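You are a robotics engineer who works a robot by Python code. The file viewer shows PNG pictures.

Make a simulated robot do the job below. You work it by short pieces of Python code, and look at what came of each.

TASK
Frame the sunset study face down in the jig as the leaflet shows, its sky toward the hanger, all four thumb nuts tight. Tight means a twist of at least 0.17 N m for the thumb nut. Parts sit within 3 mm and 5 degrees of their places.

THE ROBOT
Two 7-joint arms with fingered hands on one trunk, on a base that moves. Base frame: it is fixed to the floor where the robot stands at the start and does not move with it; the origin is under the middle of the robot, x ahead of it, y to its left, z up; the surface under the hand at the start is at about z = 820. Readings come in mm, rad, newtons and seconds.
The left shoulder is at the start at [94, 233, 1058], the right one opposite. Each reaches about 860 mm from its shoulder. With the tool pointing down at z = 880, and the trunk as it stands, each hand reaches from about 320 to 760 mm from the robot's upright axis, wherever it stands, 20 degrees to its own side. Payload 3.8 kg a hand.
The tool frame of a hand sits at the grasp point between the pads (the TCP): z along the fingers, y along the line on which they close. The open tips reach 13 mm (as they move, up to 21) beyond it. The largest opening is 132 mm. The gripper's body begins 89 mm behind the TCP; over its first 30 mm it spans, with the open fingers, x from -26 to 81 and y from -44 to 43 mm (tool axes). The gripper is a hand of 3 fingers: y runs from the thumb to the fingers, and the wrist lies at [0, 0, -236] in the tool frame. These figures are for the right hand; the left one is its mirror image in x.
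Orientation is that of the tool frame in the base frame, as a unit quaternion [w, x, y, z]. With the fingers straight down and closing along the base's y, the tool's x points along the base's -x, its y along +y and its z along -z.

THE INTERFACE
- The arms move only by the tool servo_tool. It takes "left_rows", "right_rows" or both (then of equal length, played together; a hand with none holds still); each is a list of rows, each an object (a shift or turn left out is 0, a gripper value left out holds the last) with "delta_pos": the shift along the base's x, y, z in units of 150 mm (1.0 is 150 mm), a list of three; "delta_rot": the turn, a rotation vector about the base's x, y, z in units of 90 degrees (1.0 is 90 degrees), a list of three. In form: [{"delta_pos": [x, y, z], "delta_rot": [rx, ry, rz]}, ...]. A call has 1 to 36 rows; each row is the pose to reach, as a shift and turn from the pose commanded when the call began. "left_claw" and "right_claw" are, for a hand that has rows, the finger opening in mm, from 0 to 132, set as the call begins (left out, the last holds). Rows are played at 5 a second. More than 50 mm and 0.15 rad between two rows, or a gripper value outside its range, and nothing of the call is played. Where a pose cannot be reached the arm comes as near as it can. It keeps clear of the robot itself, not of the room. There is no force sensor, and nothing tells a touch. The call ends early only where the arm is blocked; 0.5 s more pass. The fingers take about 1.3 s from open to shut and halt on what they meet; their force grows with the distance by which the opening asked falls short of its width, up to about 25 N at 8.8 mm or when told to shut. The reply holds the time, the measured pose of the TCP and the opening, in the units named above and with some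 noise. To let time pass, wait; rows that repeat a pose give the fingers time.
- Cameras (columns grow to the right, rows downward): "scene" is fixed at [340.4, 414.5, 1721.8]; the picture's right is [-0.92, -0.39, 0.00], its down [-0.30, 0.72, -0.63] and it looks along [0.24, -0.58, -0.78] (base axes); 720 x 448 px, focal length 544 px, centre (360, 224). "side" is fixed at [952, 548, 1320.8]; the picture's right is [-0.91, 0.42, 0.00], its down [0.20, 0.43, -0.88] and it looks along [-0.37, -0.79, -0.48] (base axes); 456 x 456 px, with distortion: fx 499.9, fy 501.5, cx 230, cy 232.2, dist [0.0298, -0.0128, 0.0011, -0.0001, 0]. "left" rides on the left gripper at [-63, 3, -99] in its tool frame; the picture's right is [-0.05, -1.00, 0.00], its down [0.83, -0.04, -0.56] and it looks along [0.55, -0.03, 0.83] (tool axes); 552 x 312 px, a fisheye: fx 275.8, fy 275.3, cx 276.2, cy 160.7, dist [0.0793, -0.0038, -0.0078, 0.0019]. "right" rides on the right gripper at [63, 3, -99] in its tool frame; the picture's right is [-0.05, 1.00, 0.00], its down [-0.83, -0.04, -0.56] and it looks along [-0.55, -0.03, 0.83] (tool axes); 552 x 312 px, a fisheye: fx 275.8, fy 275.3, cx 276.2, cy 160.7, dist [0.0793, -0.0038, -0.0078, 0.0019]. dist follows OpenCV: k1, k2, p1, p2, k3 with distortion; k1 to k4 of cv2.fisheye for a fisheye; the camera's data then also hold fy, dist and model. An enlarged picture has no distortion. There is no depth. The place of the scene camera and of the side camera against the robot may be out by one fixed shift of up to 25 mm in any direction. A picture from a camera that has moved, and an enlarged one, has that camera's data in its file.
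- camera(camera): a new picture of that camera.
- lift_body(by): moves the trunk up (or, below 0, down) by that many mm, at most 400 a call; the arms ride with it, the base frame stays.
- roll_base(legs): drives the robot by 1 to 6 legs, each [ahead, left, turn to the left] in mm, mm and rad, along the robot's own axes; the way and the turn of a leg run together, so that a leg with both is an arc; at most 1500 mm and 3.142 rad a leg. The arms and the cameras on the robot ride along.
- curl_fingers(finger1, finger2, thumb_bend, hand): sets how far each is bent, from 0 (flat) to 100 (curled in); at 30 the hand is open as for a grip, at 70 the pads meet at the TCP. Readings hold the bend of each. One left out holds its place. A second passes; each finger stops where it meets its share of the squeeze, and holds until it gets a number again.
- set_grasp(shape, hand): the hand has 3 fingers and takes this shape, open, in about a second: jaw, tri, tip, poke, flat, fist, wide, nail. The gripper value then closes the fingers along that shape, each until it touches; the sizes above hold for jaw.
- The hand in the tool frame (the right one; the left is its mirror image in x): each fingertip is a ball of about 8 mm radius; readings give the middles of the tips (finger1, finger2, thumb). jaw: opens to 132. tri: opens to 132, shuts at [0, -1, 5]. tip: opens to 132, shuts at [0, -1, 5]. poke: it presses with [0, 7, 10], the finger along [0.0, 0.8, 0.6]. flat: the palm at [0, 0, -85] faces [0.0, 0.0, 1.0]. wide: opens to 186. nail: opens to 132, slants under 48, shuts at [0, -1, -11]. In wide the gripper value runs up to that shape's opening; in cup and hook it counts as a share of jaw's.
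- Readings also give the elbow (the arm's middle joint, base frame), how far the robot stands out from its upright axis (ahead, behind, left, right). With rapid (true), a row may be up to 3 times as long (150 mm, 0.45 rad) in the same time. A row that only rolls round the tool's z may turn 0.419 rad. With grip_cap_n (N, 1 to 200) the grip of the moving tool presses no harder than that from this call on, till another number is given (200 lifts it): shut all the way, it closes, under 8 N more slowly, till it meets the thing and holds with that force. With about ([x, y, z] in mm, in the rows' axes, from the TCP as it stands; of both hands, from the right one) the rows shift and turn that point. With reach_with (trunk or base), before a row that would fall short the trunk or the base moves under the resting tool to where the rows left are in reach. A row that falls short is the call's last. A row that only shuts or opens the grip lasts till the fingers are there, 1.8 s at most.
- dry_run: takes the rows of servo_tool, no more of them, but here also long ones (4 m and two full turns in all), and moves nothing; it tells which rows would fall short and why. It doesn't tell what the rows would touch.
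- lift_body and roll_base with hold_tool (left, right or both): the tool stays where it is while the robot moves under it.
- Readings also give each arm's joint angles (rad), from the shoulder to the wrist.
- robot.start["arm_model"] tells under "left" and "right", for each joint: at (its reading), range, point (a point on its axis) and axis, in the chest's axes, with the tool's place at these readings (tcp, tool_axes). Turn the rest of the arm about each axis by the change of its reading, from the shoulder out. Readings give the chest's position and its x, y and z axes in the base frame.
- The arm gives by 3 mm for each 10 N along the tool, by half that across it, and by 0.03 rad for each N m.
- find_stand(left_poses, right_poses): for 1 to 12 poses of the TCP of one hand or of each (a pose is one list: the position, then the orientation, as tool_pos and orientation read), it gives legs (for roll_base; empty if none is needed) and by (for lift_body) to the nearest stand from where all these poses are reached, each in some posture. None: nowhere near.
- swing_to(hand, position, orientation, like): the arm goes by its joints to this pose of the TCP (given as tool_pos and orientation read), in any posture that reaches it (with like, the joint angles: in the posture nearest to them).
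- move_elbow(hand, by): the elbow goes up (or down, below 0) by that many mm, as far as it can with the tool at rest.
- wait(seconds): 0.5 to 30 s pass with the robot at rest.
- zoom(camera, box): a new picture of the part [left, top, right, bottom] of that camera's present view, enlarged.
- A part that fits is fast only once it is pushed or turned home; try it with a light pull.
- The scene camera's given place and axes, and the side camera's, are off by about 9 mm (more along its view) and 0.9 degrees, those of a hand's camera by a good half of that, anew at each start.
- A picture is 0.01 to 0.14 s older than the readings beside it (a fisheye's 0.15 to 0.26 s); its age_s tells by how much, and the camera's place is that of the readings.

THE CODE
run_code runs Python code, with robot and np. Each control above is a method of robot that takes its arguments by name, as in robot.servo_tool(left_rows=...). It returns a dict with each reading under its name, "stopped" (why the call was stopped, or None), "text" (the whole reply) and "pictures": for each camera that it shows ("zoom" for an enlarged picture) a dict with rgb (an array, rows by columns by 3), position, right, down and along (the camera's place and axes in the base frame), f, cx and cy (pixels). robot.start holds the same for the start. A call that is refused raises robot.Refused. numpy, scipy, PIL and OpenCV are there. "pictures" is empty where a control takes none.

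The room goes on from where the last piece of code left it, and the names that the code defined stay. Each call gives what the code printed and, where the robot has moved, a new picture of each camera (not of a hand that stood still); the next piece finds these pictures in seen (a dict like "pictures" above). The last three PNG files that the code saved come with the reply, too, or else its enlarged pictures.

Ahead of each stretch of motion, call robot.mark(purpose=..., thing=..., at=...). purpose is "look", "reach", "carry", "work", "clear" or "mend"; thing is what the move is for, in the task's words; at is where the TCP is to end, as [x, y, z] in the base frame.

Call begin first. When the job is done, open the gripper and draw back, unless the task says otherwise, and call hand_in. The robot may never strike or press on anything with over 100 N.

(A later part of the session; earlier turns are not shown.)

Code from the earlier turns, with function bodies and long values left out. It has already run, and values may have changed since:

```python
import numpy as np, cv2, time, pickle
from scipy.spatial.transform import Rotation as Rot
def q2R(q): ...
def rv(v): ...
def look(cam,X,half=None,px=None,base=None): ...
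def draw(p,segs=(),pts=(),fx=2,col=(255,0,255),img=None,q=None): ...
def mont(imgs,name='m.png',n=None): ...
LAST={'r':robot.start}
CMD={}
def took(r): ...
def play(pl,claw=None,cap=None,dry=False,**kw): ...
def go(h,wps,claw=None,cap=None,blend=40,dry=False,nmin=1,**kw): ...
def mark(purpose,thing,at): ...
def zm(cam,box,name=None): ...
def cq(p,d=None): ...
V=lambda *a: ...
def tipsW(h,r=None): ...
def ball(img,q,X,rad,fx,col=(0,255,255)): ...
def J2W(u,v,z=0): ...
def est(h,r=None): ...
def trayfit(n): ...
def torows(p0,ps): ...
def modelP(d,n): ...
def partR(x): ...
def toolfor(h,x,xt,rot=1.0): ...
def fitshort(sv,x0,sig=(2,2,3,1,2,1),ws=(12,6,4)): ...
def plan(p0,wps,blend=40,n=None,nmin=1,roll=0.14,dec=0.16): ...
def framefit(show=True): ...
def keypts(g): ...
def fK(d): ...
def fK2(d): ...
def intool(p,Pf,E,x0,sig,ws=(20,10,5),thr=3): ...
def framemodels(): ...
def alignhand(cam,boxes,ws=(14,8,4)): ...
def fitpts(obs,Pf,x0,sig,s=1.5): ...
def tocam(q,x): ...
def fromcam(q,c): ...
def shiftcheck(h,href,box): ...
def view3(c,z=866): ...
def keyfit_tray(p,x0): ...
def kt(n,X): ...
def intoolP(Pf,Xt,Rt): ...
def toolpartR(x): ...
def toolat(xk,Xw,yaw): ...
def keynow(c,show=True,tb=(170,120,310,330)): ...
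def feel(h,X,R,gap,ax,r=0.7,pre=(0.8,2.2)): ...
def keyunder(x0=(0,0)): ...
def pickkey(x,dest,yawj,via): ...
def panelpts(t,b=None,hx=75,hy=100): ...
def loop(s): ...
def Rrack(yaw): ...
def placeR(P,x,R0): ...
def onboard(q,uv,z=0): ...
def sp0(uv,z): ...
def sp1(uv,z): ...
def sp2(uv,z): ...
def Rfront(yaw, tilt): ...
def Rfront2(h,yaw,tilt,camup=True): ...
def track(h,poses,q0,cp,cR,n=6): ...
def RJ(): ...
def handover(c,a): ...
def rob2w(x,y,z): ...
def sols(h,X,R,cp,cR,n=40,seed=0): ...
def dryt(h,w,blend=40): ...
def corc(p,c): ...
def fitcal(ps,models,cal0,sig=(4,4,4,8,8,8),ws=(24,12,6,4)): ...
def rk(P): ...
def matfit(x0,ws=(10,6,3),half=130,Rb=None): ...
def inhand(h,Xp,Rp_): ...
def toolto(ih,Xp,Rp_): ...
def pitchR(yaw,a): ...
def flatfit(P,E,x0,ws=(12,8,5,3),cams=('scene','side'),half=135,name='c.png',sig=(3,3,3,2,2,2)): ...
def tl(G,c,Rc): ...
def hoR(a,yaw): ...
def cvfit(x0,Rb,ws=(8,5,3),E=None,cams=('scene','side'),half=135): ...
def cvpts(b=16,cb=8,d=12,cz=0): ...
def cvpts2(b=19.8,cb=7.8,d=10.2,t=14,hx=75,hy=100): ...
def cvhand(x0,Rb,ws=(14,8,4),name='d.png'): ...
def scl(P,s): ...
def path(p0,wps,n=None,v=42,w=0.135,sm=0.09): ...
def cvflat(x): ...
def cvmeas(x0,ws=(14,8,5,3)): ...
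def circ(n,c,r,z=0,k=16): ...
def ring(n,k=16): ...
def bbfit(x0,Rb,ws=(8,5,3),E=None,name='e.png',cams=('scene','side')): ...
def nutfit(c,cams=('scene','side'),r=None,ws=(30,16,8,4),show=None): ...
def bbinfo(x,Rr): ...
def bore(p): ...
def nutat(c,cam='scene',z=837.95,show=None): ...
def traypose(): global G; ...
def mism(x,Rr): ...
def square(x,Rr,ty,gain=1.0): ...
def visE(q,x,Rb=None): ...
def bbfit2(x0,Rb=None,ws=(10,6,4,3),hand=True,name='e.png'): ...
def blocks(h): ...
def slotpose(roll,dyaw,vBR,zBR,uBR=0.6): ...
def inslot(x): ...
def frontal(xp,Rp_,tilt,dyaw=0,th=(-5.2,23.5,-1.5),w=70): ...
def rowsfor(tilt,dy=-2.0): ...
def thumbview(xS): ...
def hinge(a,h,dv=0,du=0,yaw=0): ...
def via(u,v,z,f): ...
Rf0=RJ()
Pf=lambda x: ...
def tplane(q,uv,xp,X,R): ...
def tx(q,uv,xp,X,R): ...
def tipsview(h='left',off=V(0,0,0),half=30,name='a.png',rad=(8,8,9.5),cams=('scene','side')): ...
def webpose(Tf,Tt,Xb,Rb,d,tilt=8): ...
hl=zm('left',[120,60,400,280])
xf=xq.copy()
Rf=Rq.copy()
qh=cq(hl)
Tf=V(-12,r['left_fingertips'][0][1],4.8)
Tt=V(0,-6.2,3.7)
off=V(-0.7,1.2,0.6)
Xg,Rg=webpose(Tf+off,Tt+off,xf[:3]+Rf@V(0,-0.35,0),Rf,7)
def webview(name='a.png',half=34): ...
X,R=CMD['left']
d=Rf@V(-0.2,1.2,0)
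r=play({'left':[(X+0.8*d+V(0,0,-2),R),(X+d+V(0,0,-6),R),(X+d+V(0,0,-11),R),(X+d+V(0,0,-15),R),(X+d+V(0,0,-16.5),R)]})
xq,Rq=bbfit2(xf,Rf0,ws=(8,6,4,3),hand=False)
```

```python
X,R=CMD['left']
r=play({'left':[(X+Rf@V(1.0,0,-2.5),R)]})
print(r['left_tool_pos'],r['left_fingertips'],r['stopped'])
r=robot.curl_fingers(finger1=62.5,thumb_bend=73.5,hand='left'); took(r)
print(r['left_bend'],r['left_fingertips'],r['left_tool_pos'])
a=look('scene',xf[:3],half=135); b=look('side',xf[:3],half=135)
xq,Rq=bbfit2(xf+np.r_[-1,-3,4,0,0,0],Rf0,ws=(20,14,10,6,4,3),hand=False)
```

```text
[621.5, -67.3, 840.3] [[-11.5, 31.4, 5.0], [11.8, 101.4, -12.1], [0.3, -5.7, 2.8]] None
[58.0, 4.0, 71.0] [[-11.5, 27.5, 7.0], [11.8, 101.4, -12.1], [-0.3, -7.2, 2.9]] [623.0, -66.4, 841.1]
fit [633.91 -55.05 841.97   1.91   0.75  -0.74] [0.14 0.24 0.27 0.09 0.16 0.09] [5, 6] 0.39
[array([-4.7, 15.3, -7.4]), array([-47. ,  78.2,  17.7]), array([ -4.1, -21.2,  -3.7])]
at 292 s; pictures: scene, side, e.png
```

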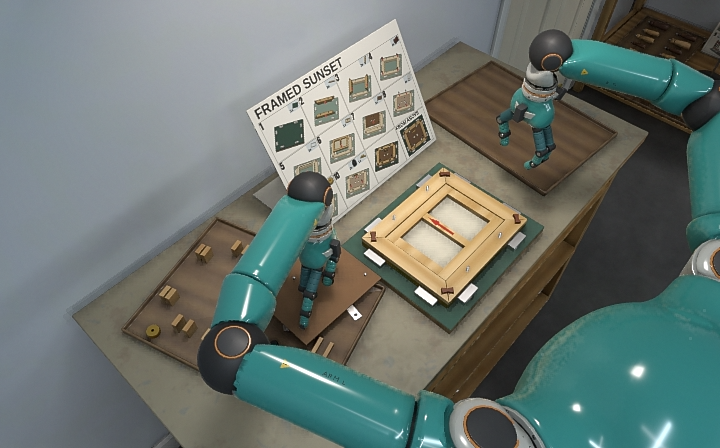

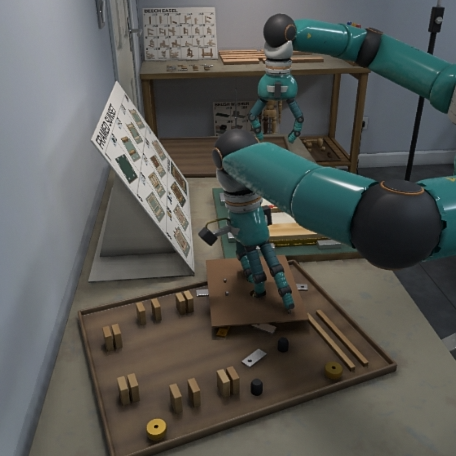

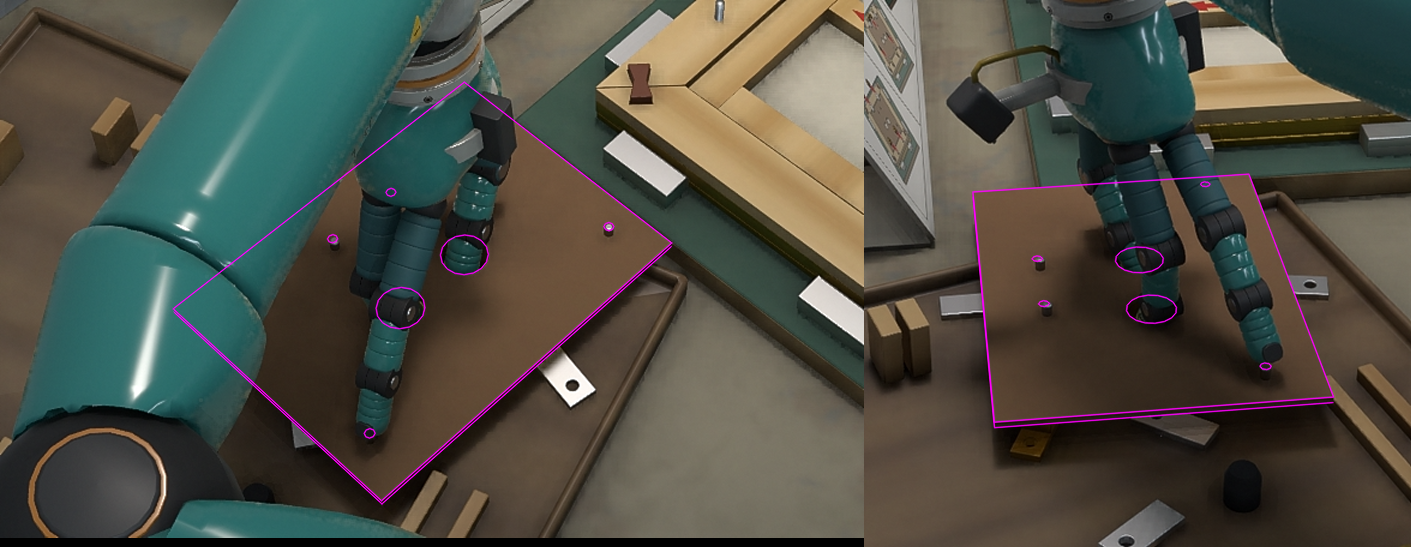

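```python
r=robot.wait(seconds=1.0); took(r)
print(r['left_bend'],r['left_fingertips'],r['left_tool_pos'])
xq,Rq=bbfit2(xq,Rf0,ws=(20,14,10,6,4,3),hand=False)
webview()
```

```text
[57.0, 4.0, 73.0] [[-11.5, 27.5, 7.0], [11.8, 101.4, -12.1], [0.0, -4.3, 2.4]] [623.0, -66.6, 841.5]
fit [634.09 -53.15 841.69   1.08  -0.45  -0.92] [0.14 0.22 0.26 0.09 0.17 0.09] [5, 6] 0.35
[array([-4.3, 13.4, -6.3]), array([-46.4,  75.6,  20.5]), array([ -4.7, -20.5,  -2.5])]
at 293 s; pictures: scene, side, e.png, a.png
```

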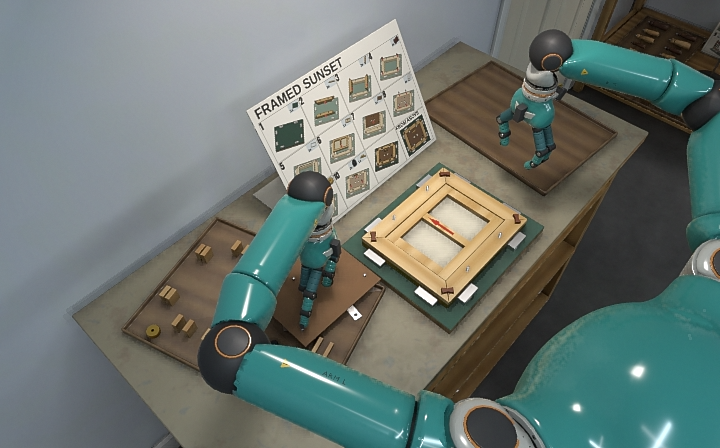

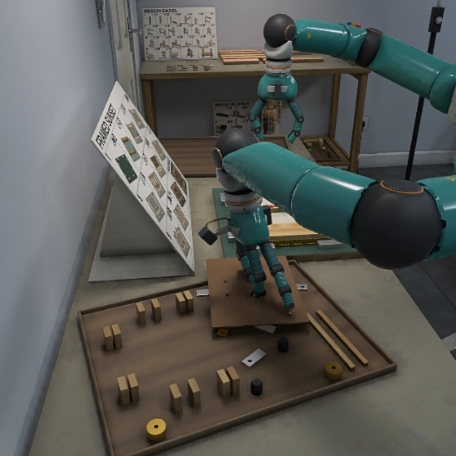

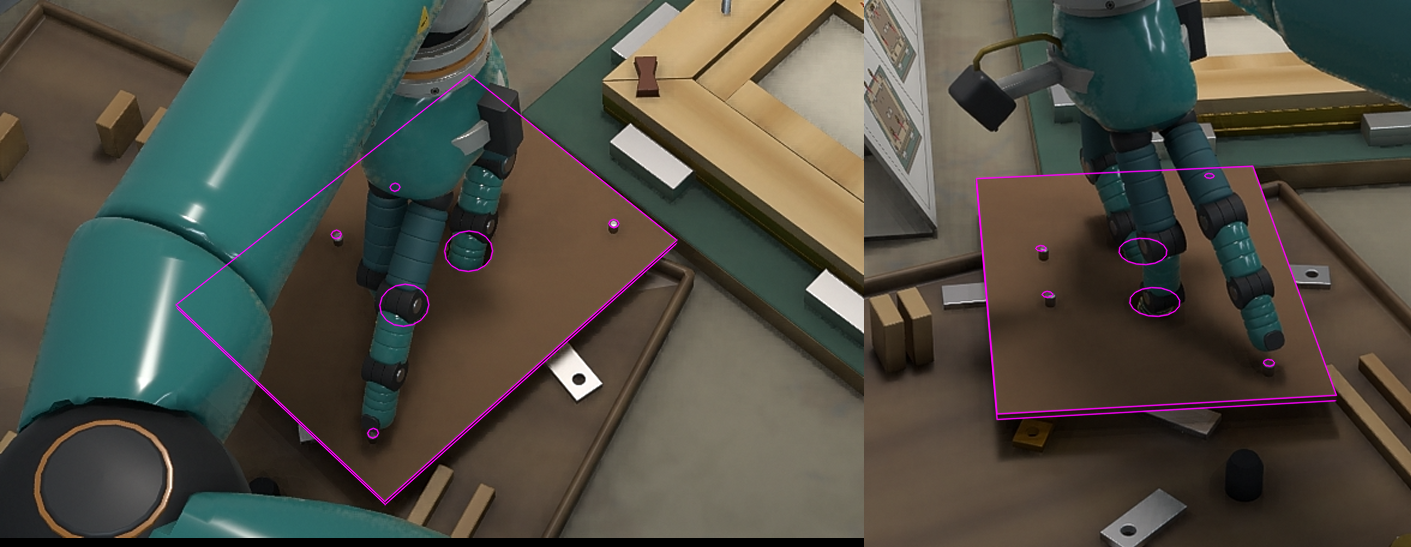

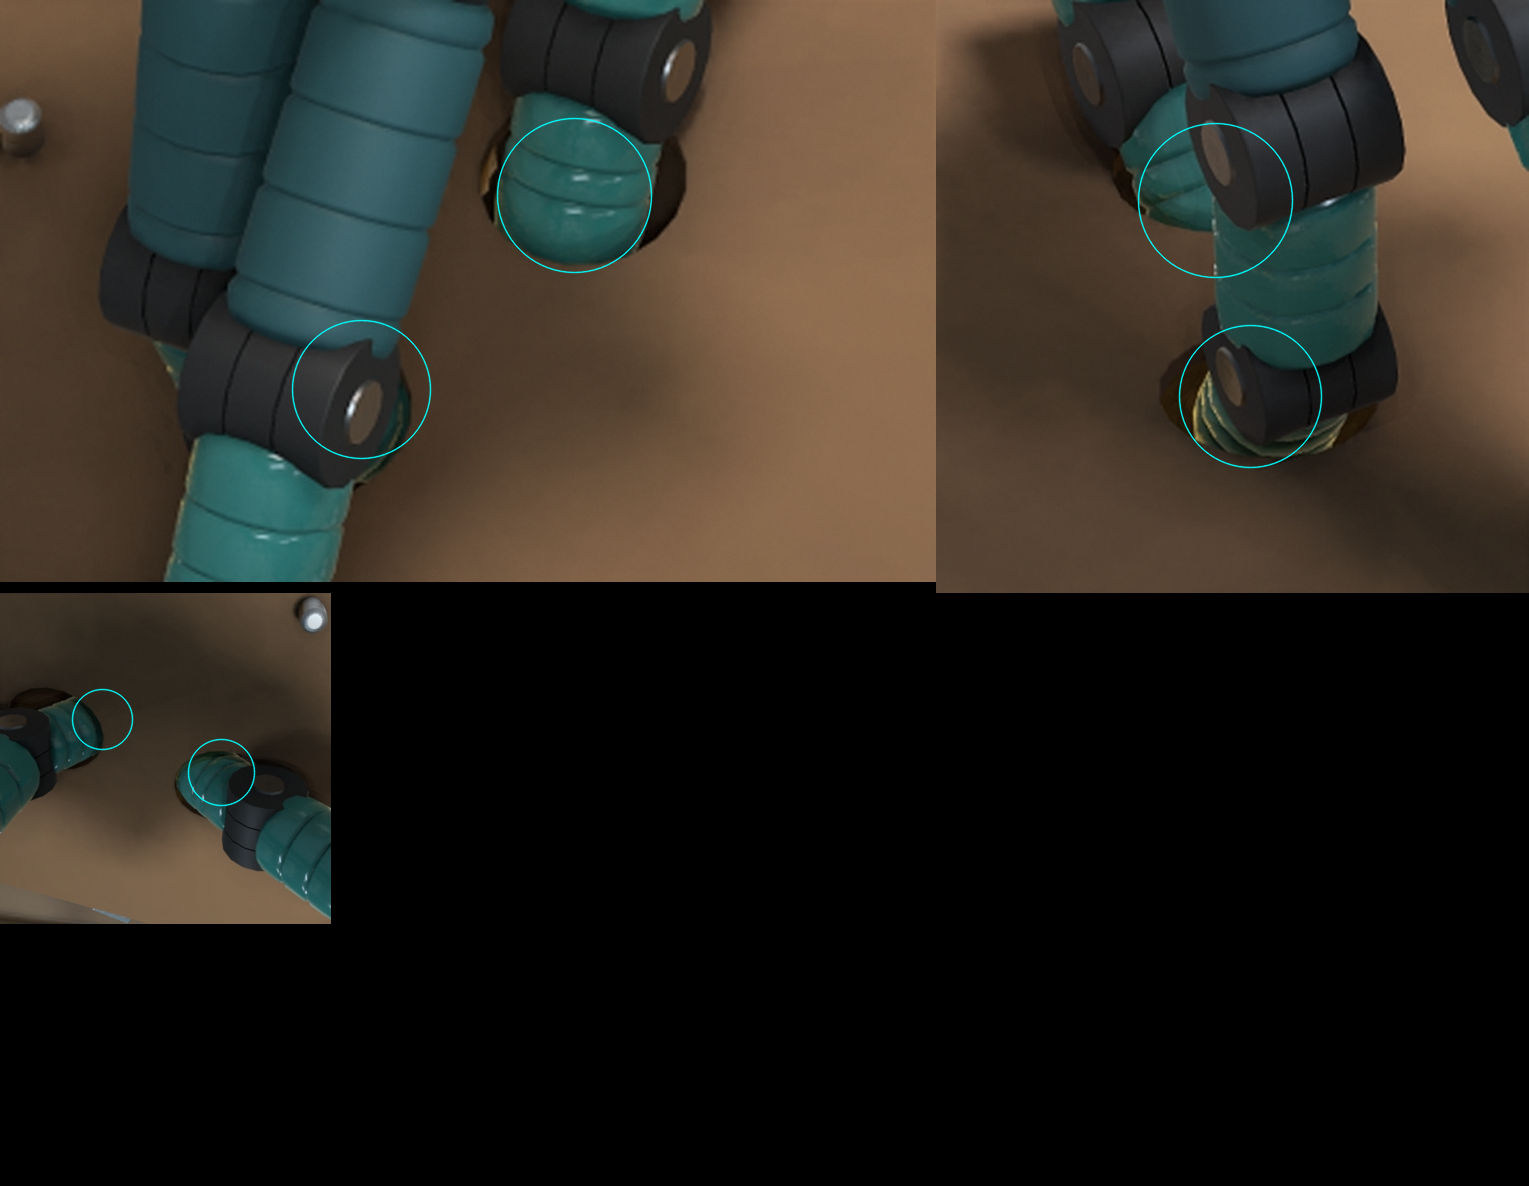

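```python
X,R=CMD['left']
mark('carry','backboard',J2W(0,0,870))
r=go('left',[(X+V(0,0,14),R,30)])
print(r['left_bend'],r['left_fingertips'],r['left_tool_pos'])
xq,Rq=bbfit2(xq+np.r_[0,0,12,0,0,0],Rf0,ws=(24,18,14,10,6,4,3),hand=False)
webview()
```

```text
[58.0, 4.0, 72.0] [[-11.7, 26.9, 7.7], [11.8, 101.4, -12.1], [0.0, -3.1, 0.8]] [621.1, -66.4, 851.4]
fit [634.21 -54.63 851.26   0.59   7.5   -0.46] [0.16 0.22 0.29 0.09 0.22 0.1 ] [5, 5] 0.38
[array([-5.3, 13.9, -7.6]), array([-50.5,  76.9,  14.3]), array([ -7.3, -18.5,  -1.7])]
at 294 s; pictures: scene, left, side, e.png, a.png
```

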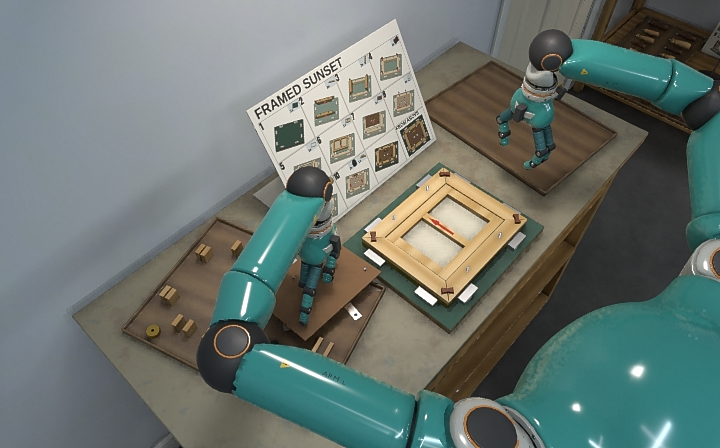

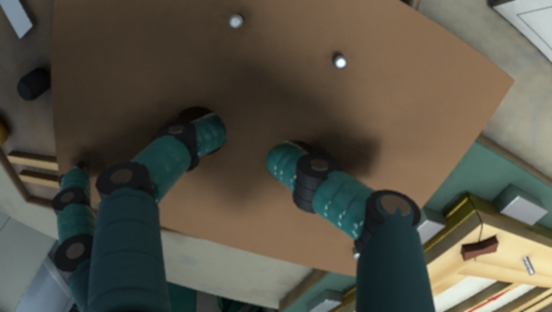

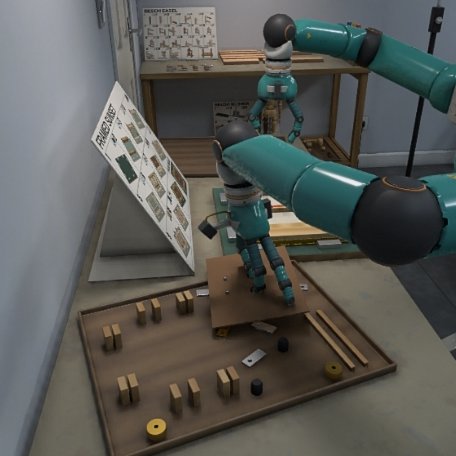

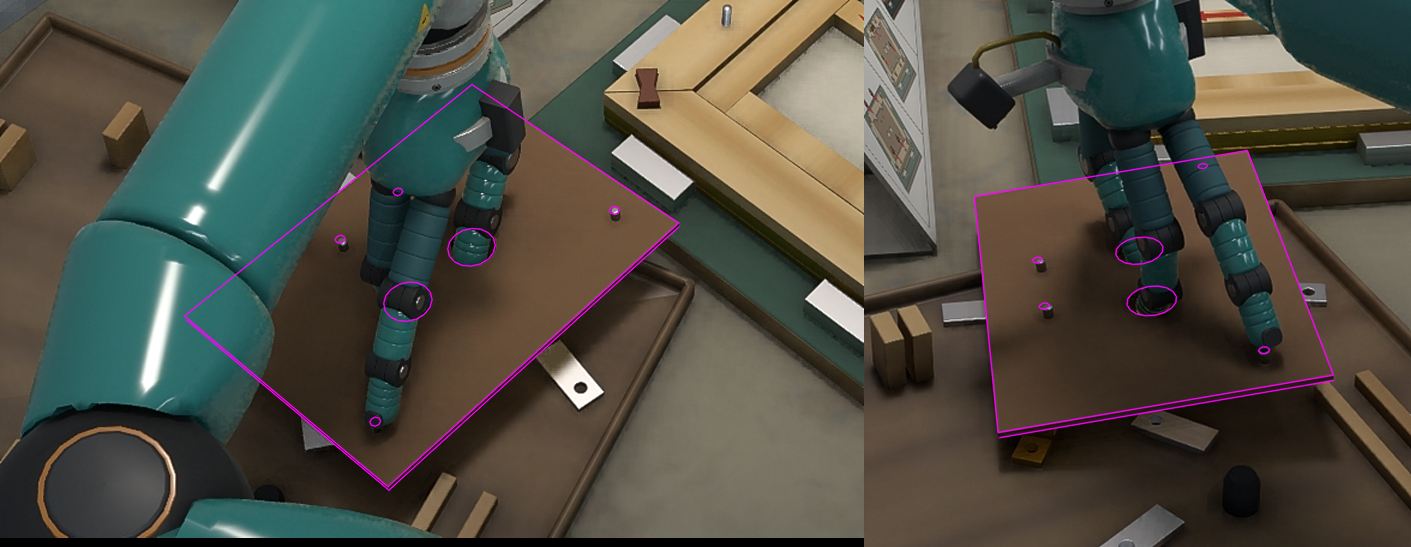

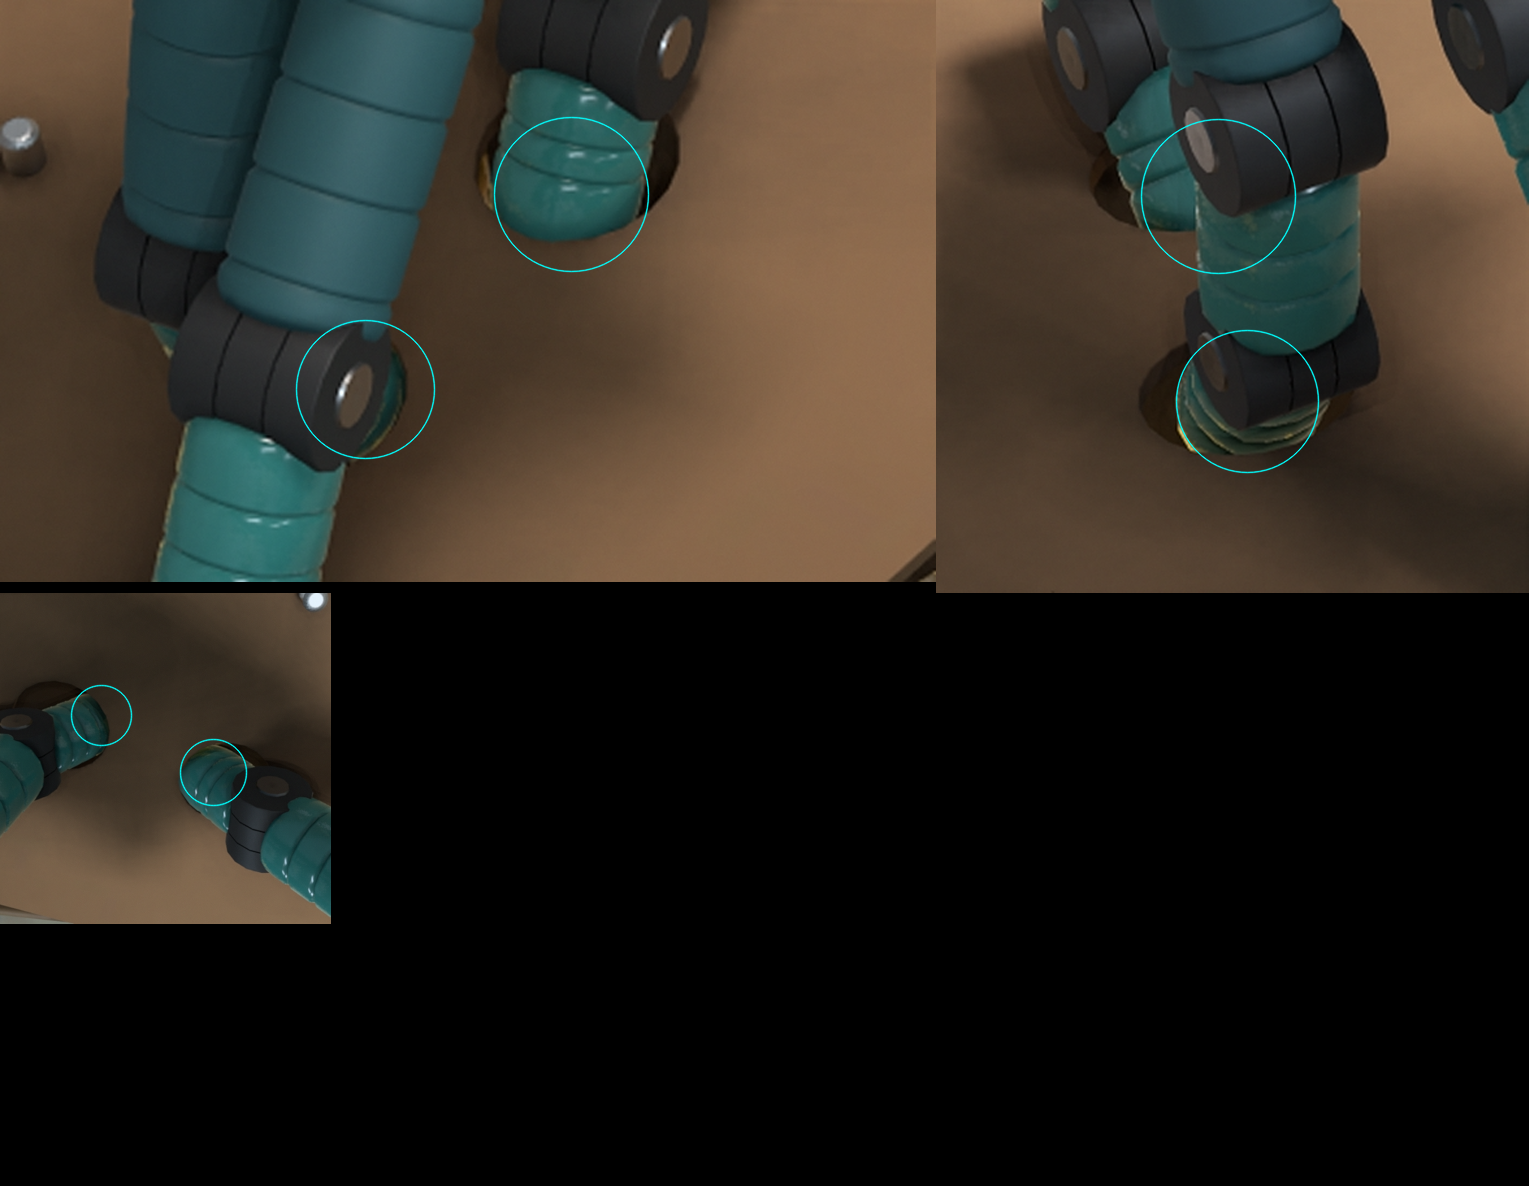

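```python
ihA=inhand('left',xq[:3],Rq); hA=zm('left',[150,0,400,200])
X,R=CMD['left']; Pw=xq[:3]+Rq@V(-4.8,0,-1.5); dR=Rf0@rv([0,np.radians(-6),0])@Rf0.T
r=go('left',[(Pw+dR@(X-Pw)+V(0,0,10),dR@R,30)])
print(r['left_bend'],r['left_fingertips'],r['left_tool_pos'])
xs=xq+np.r_[0,0,10,0,-5,0]
xq,Rq=bbfit2(xs,Rf0,ws=(24,18,14,10,6,4,3),hand=False)
ih=inhand('left',xq[:3],Rq); print(ihA[0],ih[0],np.degrees(Rot.from_matrix(ihA[1].T@ih[1]).as_rotvec()))
hB=zm('left',[150,0,400,200]); mont([draw(hA,[],fx=1.4),draw(hB,[],fx=1.4)],'b.png',n=2)
```

```text
[58.0, 4.0, 72.0] [[-12.1, 26.0, 8.1], [11.8, 99.7, -10.6], [-0.1, -3.5, 1.8]] [621.8, -66.7, 860.9]
fit [632.82 -53.28 856.03  -4.48  -2.27  -3.16] [0.78 0.51 2.45 1.23 0.4  0.39] [2, 4] 0.12
[array([-3. , 12.4, -1. ]), array([-49.8,  70.1,  27.9]), array([ -3.6, -20. ,   1.5])]
[-12.59  12.32  -0.32] [-10.54  13.58   5.45] [-5.13 -3.41 -2.86]
at 296 s; pictures: scene, left, side, e.png, b.png
```

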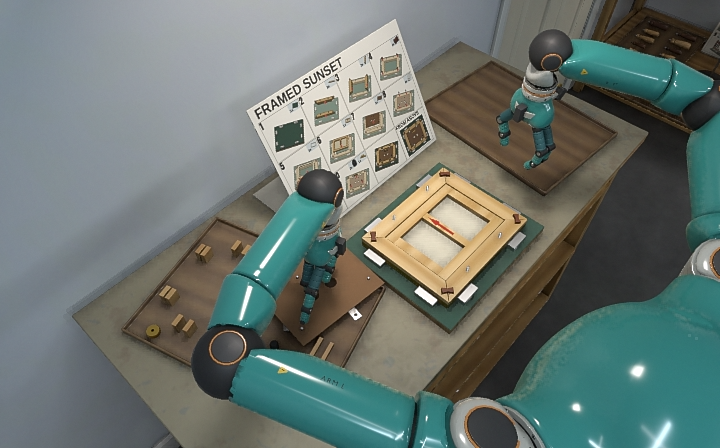

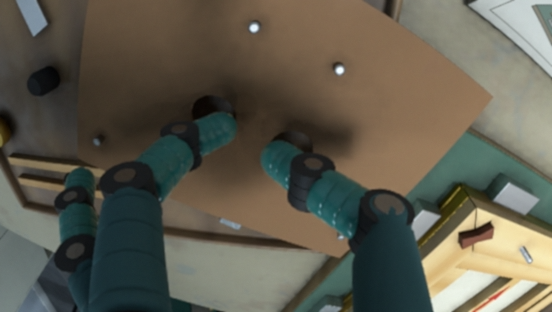

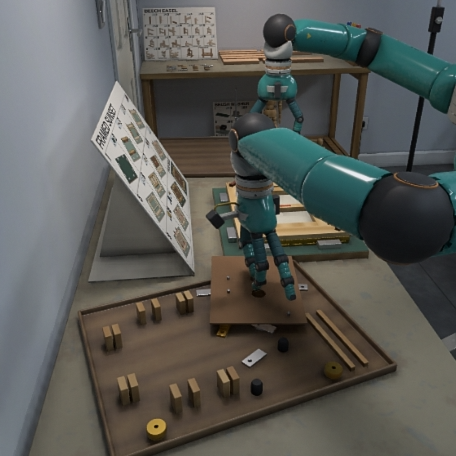

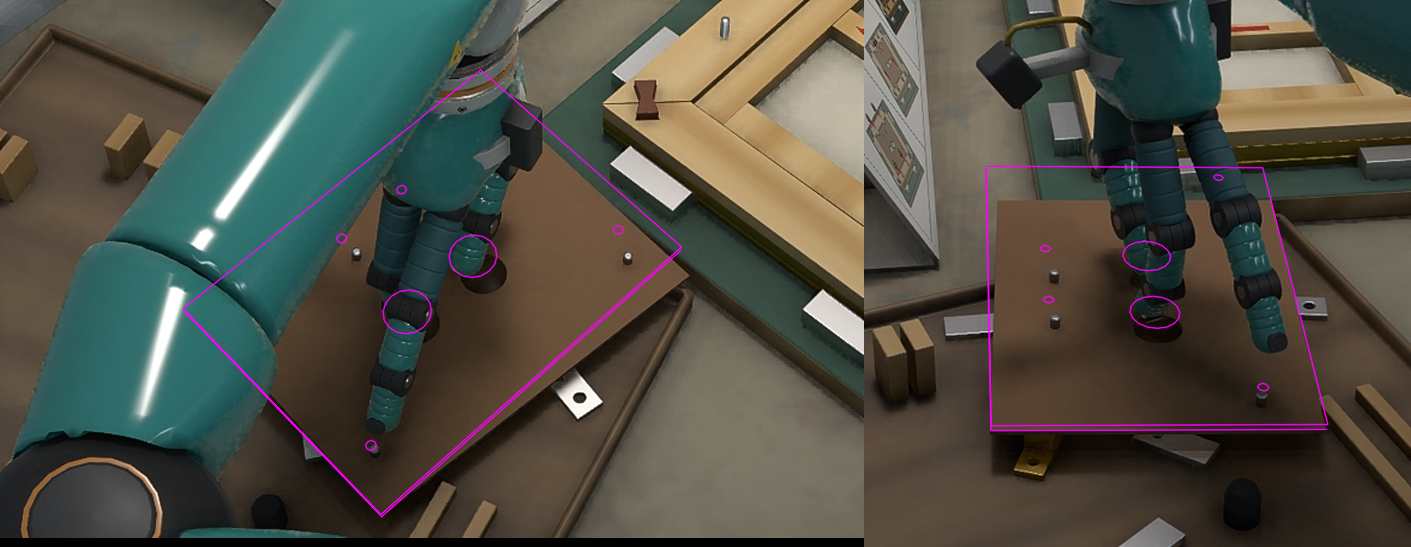

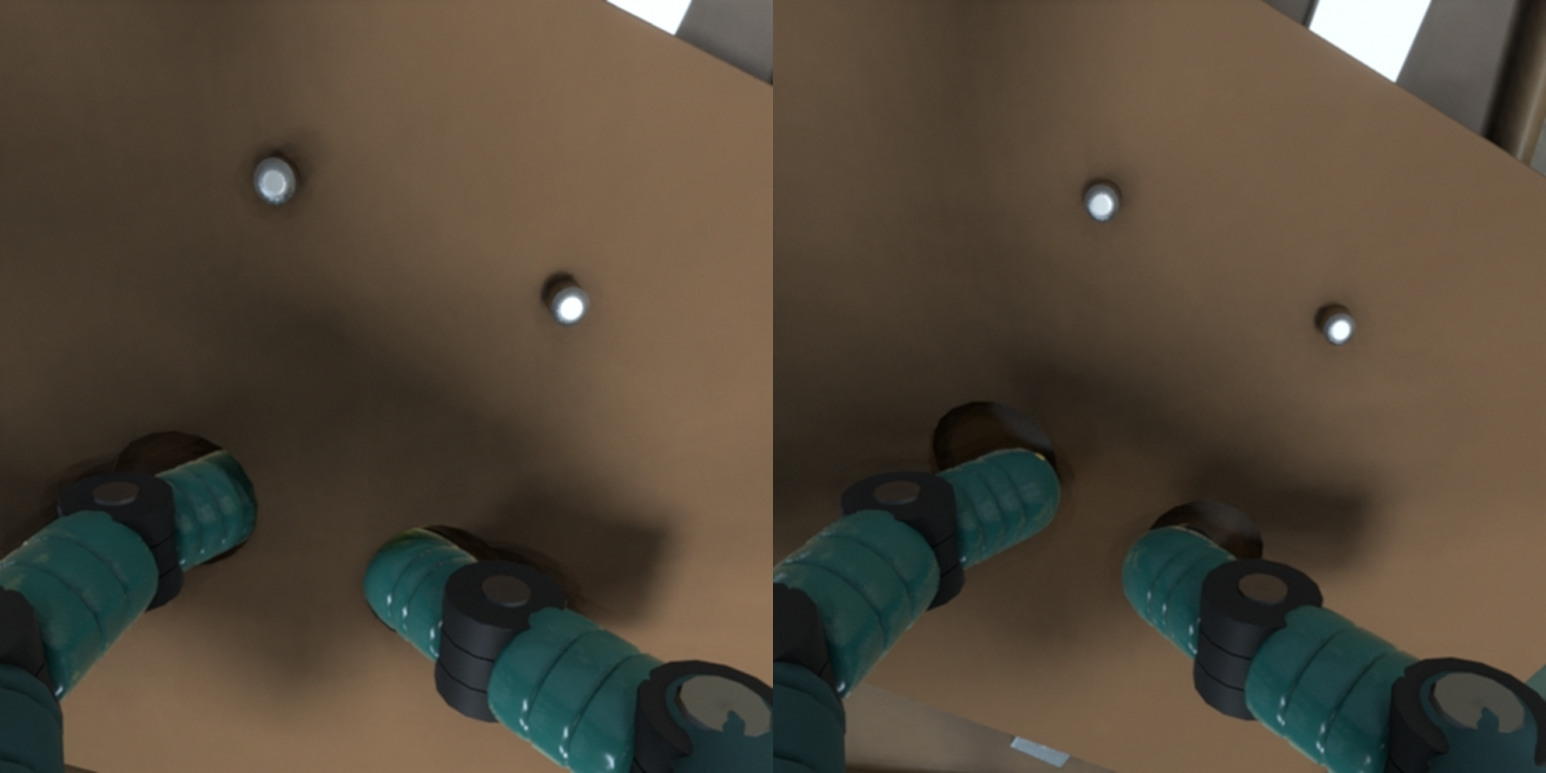

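```python
xq,Rq=bbfit2(np.r_[630,-58,841.8,1,-0.5,-4.],Rf0,ws=(24,18,14,10,6,4,3),hand=False)
xf=xq.copy(); Rf=Rq.copy()
```

```text
fit [629.14 -55.4  841.78   0.86  -0.79  -5.02] [0.16 0.22 0.26 0.09 0.19 0.1 ] [5, 5] 0.62
[array([-0.7, 15.8, 12. ]), array([-50.2,  74.3,  34.1]), array([ -0.3, -16.2,  17.4])]
at 296 s; pictures: e.png
```

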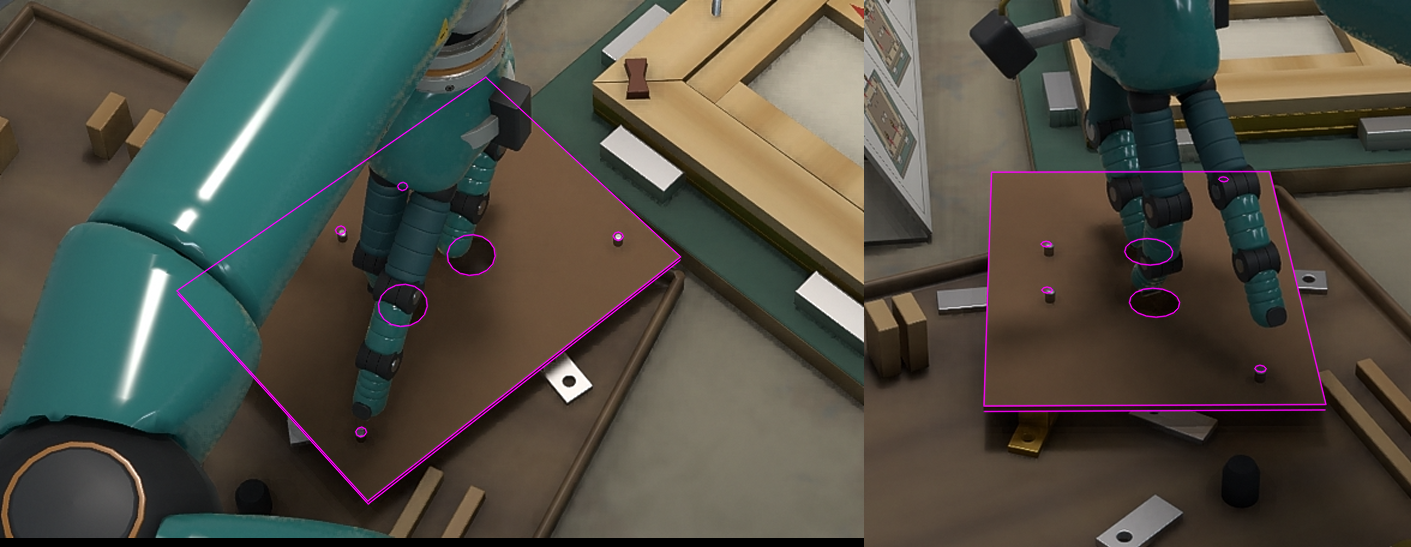

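```python
mark('mend','backboard',xf[:3])
r=robot.curl_fingers(finger1=56.8,finger2=0,thumb_bend=71.3,hand='left'); took(r)
print(r['left_bend'],r['left_fingertips'])
ft=np.array(r['left_fingertips'])
Tf=V(-12,ft[0][1],6.0); Tt=V(0,ft[2][1],3.0); off=V(-0.9,0.9,0.3)
Xg,Rg=webpose(Tf+off,Tt+off,xf[:3]+Rf@V(0,-0.4,0),Rf,7,tilt=4.5)
print(Rf.T@(Xg+Rg@ft[1]-xf[:3]))
r=play({'left':path(CMD['left'],[(Xg+V(0,0,17),Rg)],n=4)},cap=18)
print(r['left_tool_pos'],Xg,r['left_fingertips']); print([np.round(Rf.T@(t-xf[:3]),1) for t in tipsW('left')])
webview()
```

```text
[56.0, 0.0, 70.0] [[-12.2, 30.2, 5.2], [12.2, 104.9, -15.0], [-0.1, -6.4, 3.8]]
[-49.45  79.38  22.67]
[616.0, -65.0, 854.0] [616.49 -66.09 838.32] [[-12.2, 30.2, 5.2], [11.8, 103.9, -12.6], [-0.1, -6.4, 3.8]]
[array([-5.8, 18.8,  9.6]), array([-49.9,  79.8,  35.4]), array([ -6. , -19.8,   8.2])]
at 298 s; pictures: scene, left, side, a.png
```

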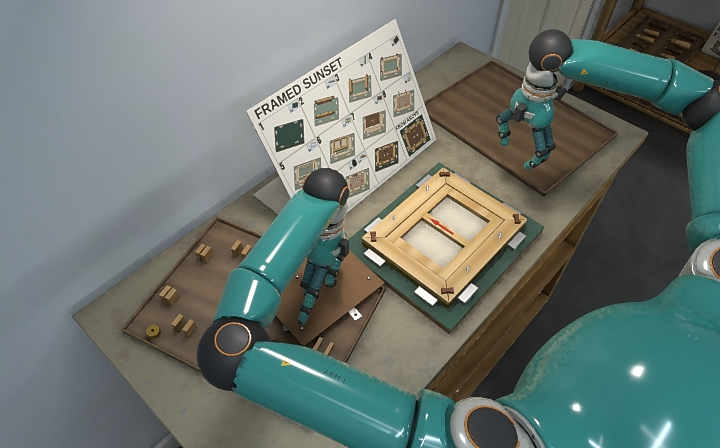

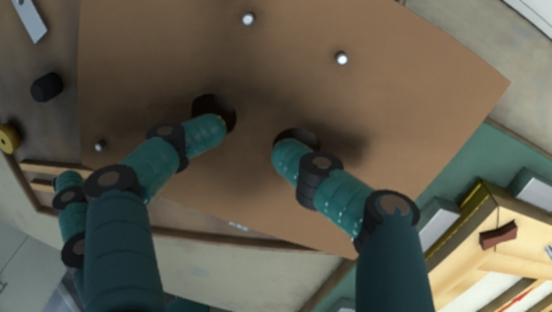

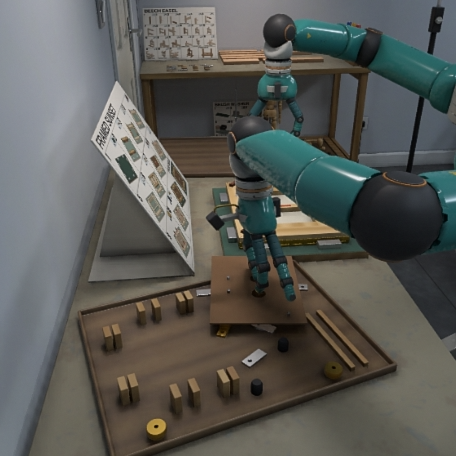

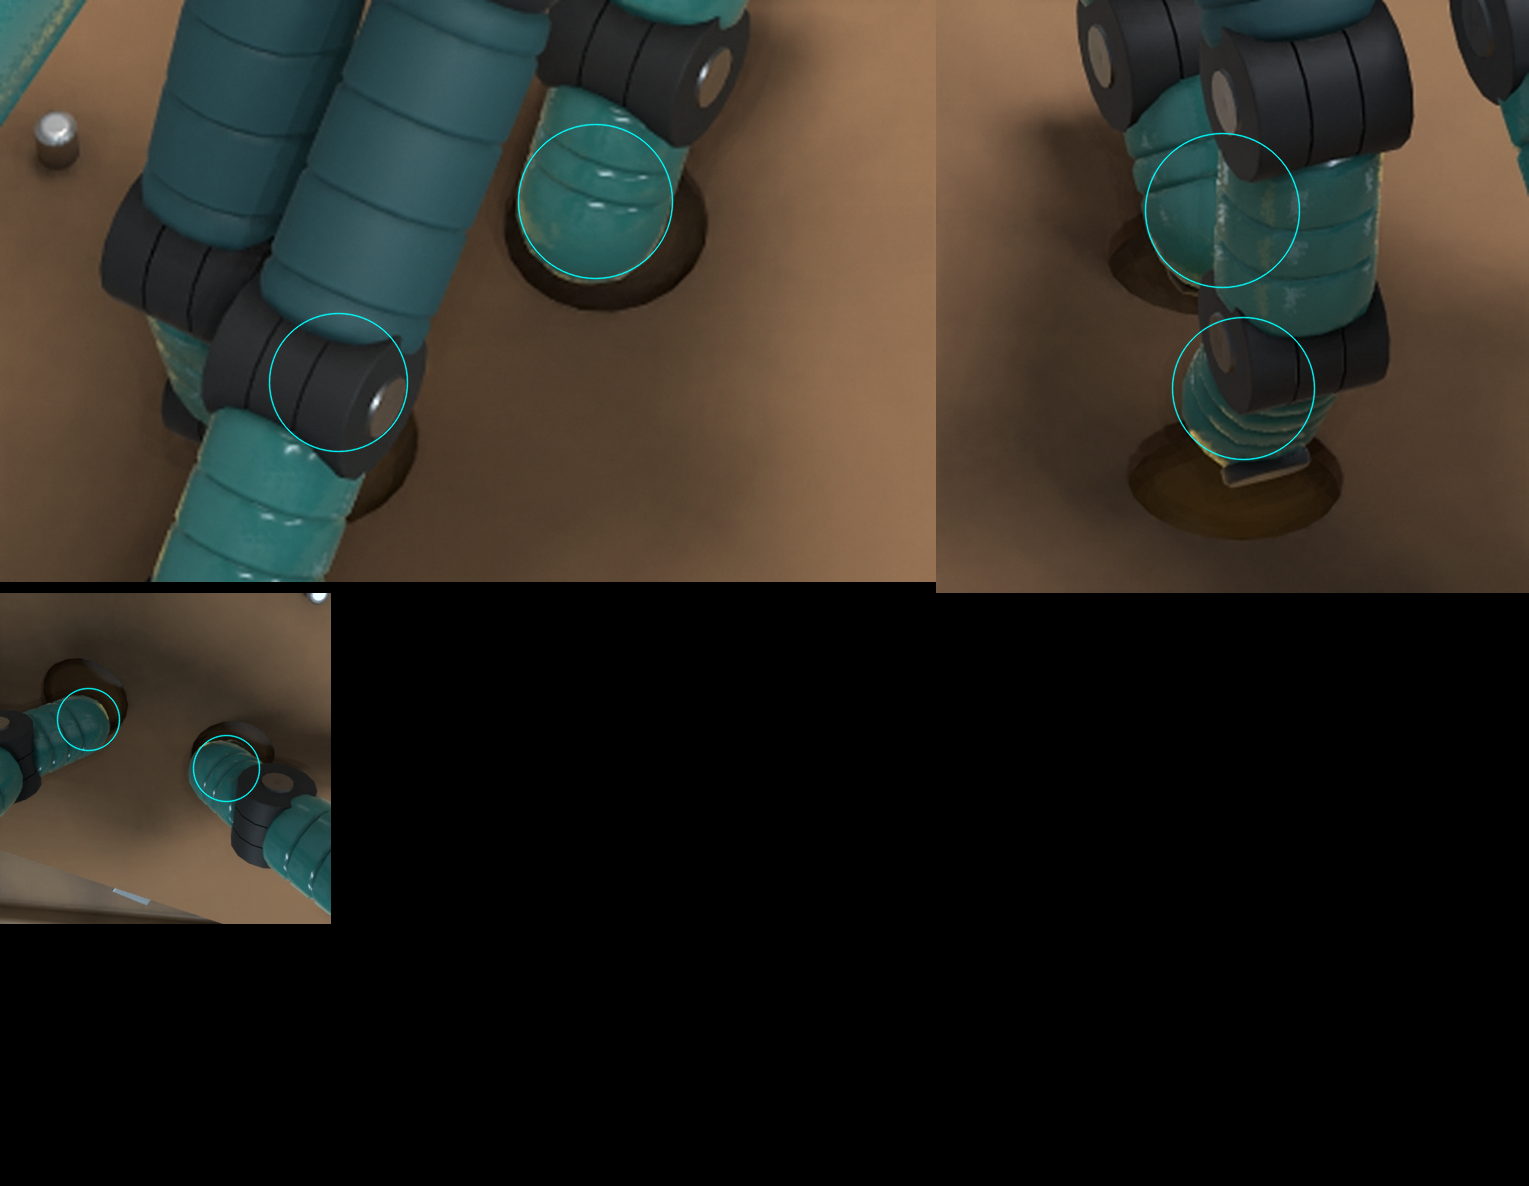

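```python
r=robot.curl_fingers(finger1=58.4,hand='left'); took(r)
print(r['left_bend'],r['left_fingertips'])
X,R=CMD['left']
d=Rf@V(1.0,0,0)
r=play({'left':[(X+0.8*d+V(0,0,-2),R),(X+d+V(0,0,-6),R),(X+d+V(0,0,-11),R),(X+d+V(0,0,-15),R),(X+d+V(0,0,-16.5),R)]})
print(r['left_tool_pos'],CMD['left'][0],r['left_fingertips'],r['stopped'])
xq,Rq=bbfit2(xf,Rf0,ws=(8,6,4,3),hand=False)
webview()
```

```text
[58.0, 0.0, 70.0] [[-12.1, 27.7, 4.5], [11.8, 103.9, -12.6], [-0.1, -6.4, 3.8]]
[615.0, -67.1, 838.4] [617.4  -66.5  838.83] [[-12.1, 27.7, 4.5], [11.8, 103.9, -12.6], [-0.4, -5.2, 3.5]] None
fit [627.7  -58.18 841.94   1.27  -0.1   -4.92] [0.16 0.22 0.26 0.09 0.17 0.11] [5, 5] 0.49
[array([-5.1, 16.9, -5.8]), array([-49.8,  80.6,  18.8]), array([ -6.1, -18. ,  -7.2])]
at 300 s; pictures: scene, left, side, e.png, a.png
```

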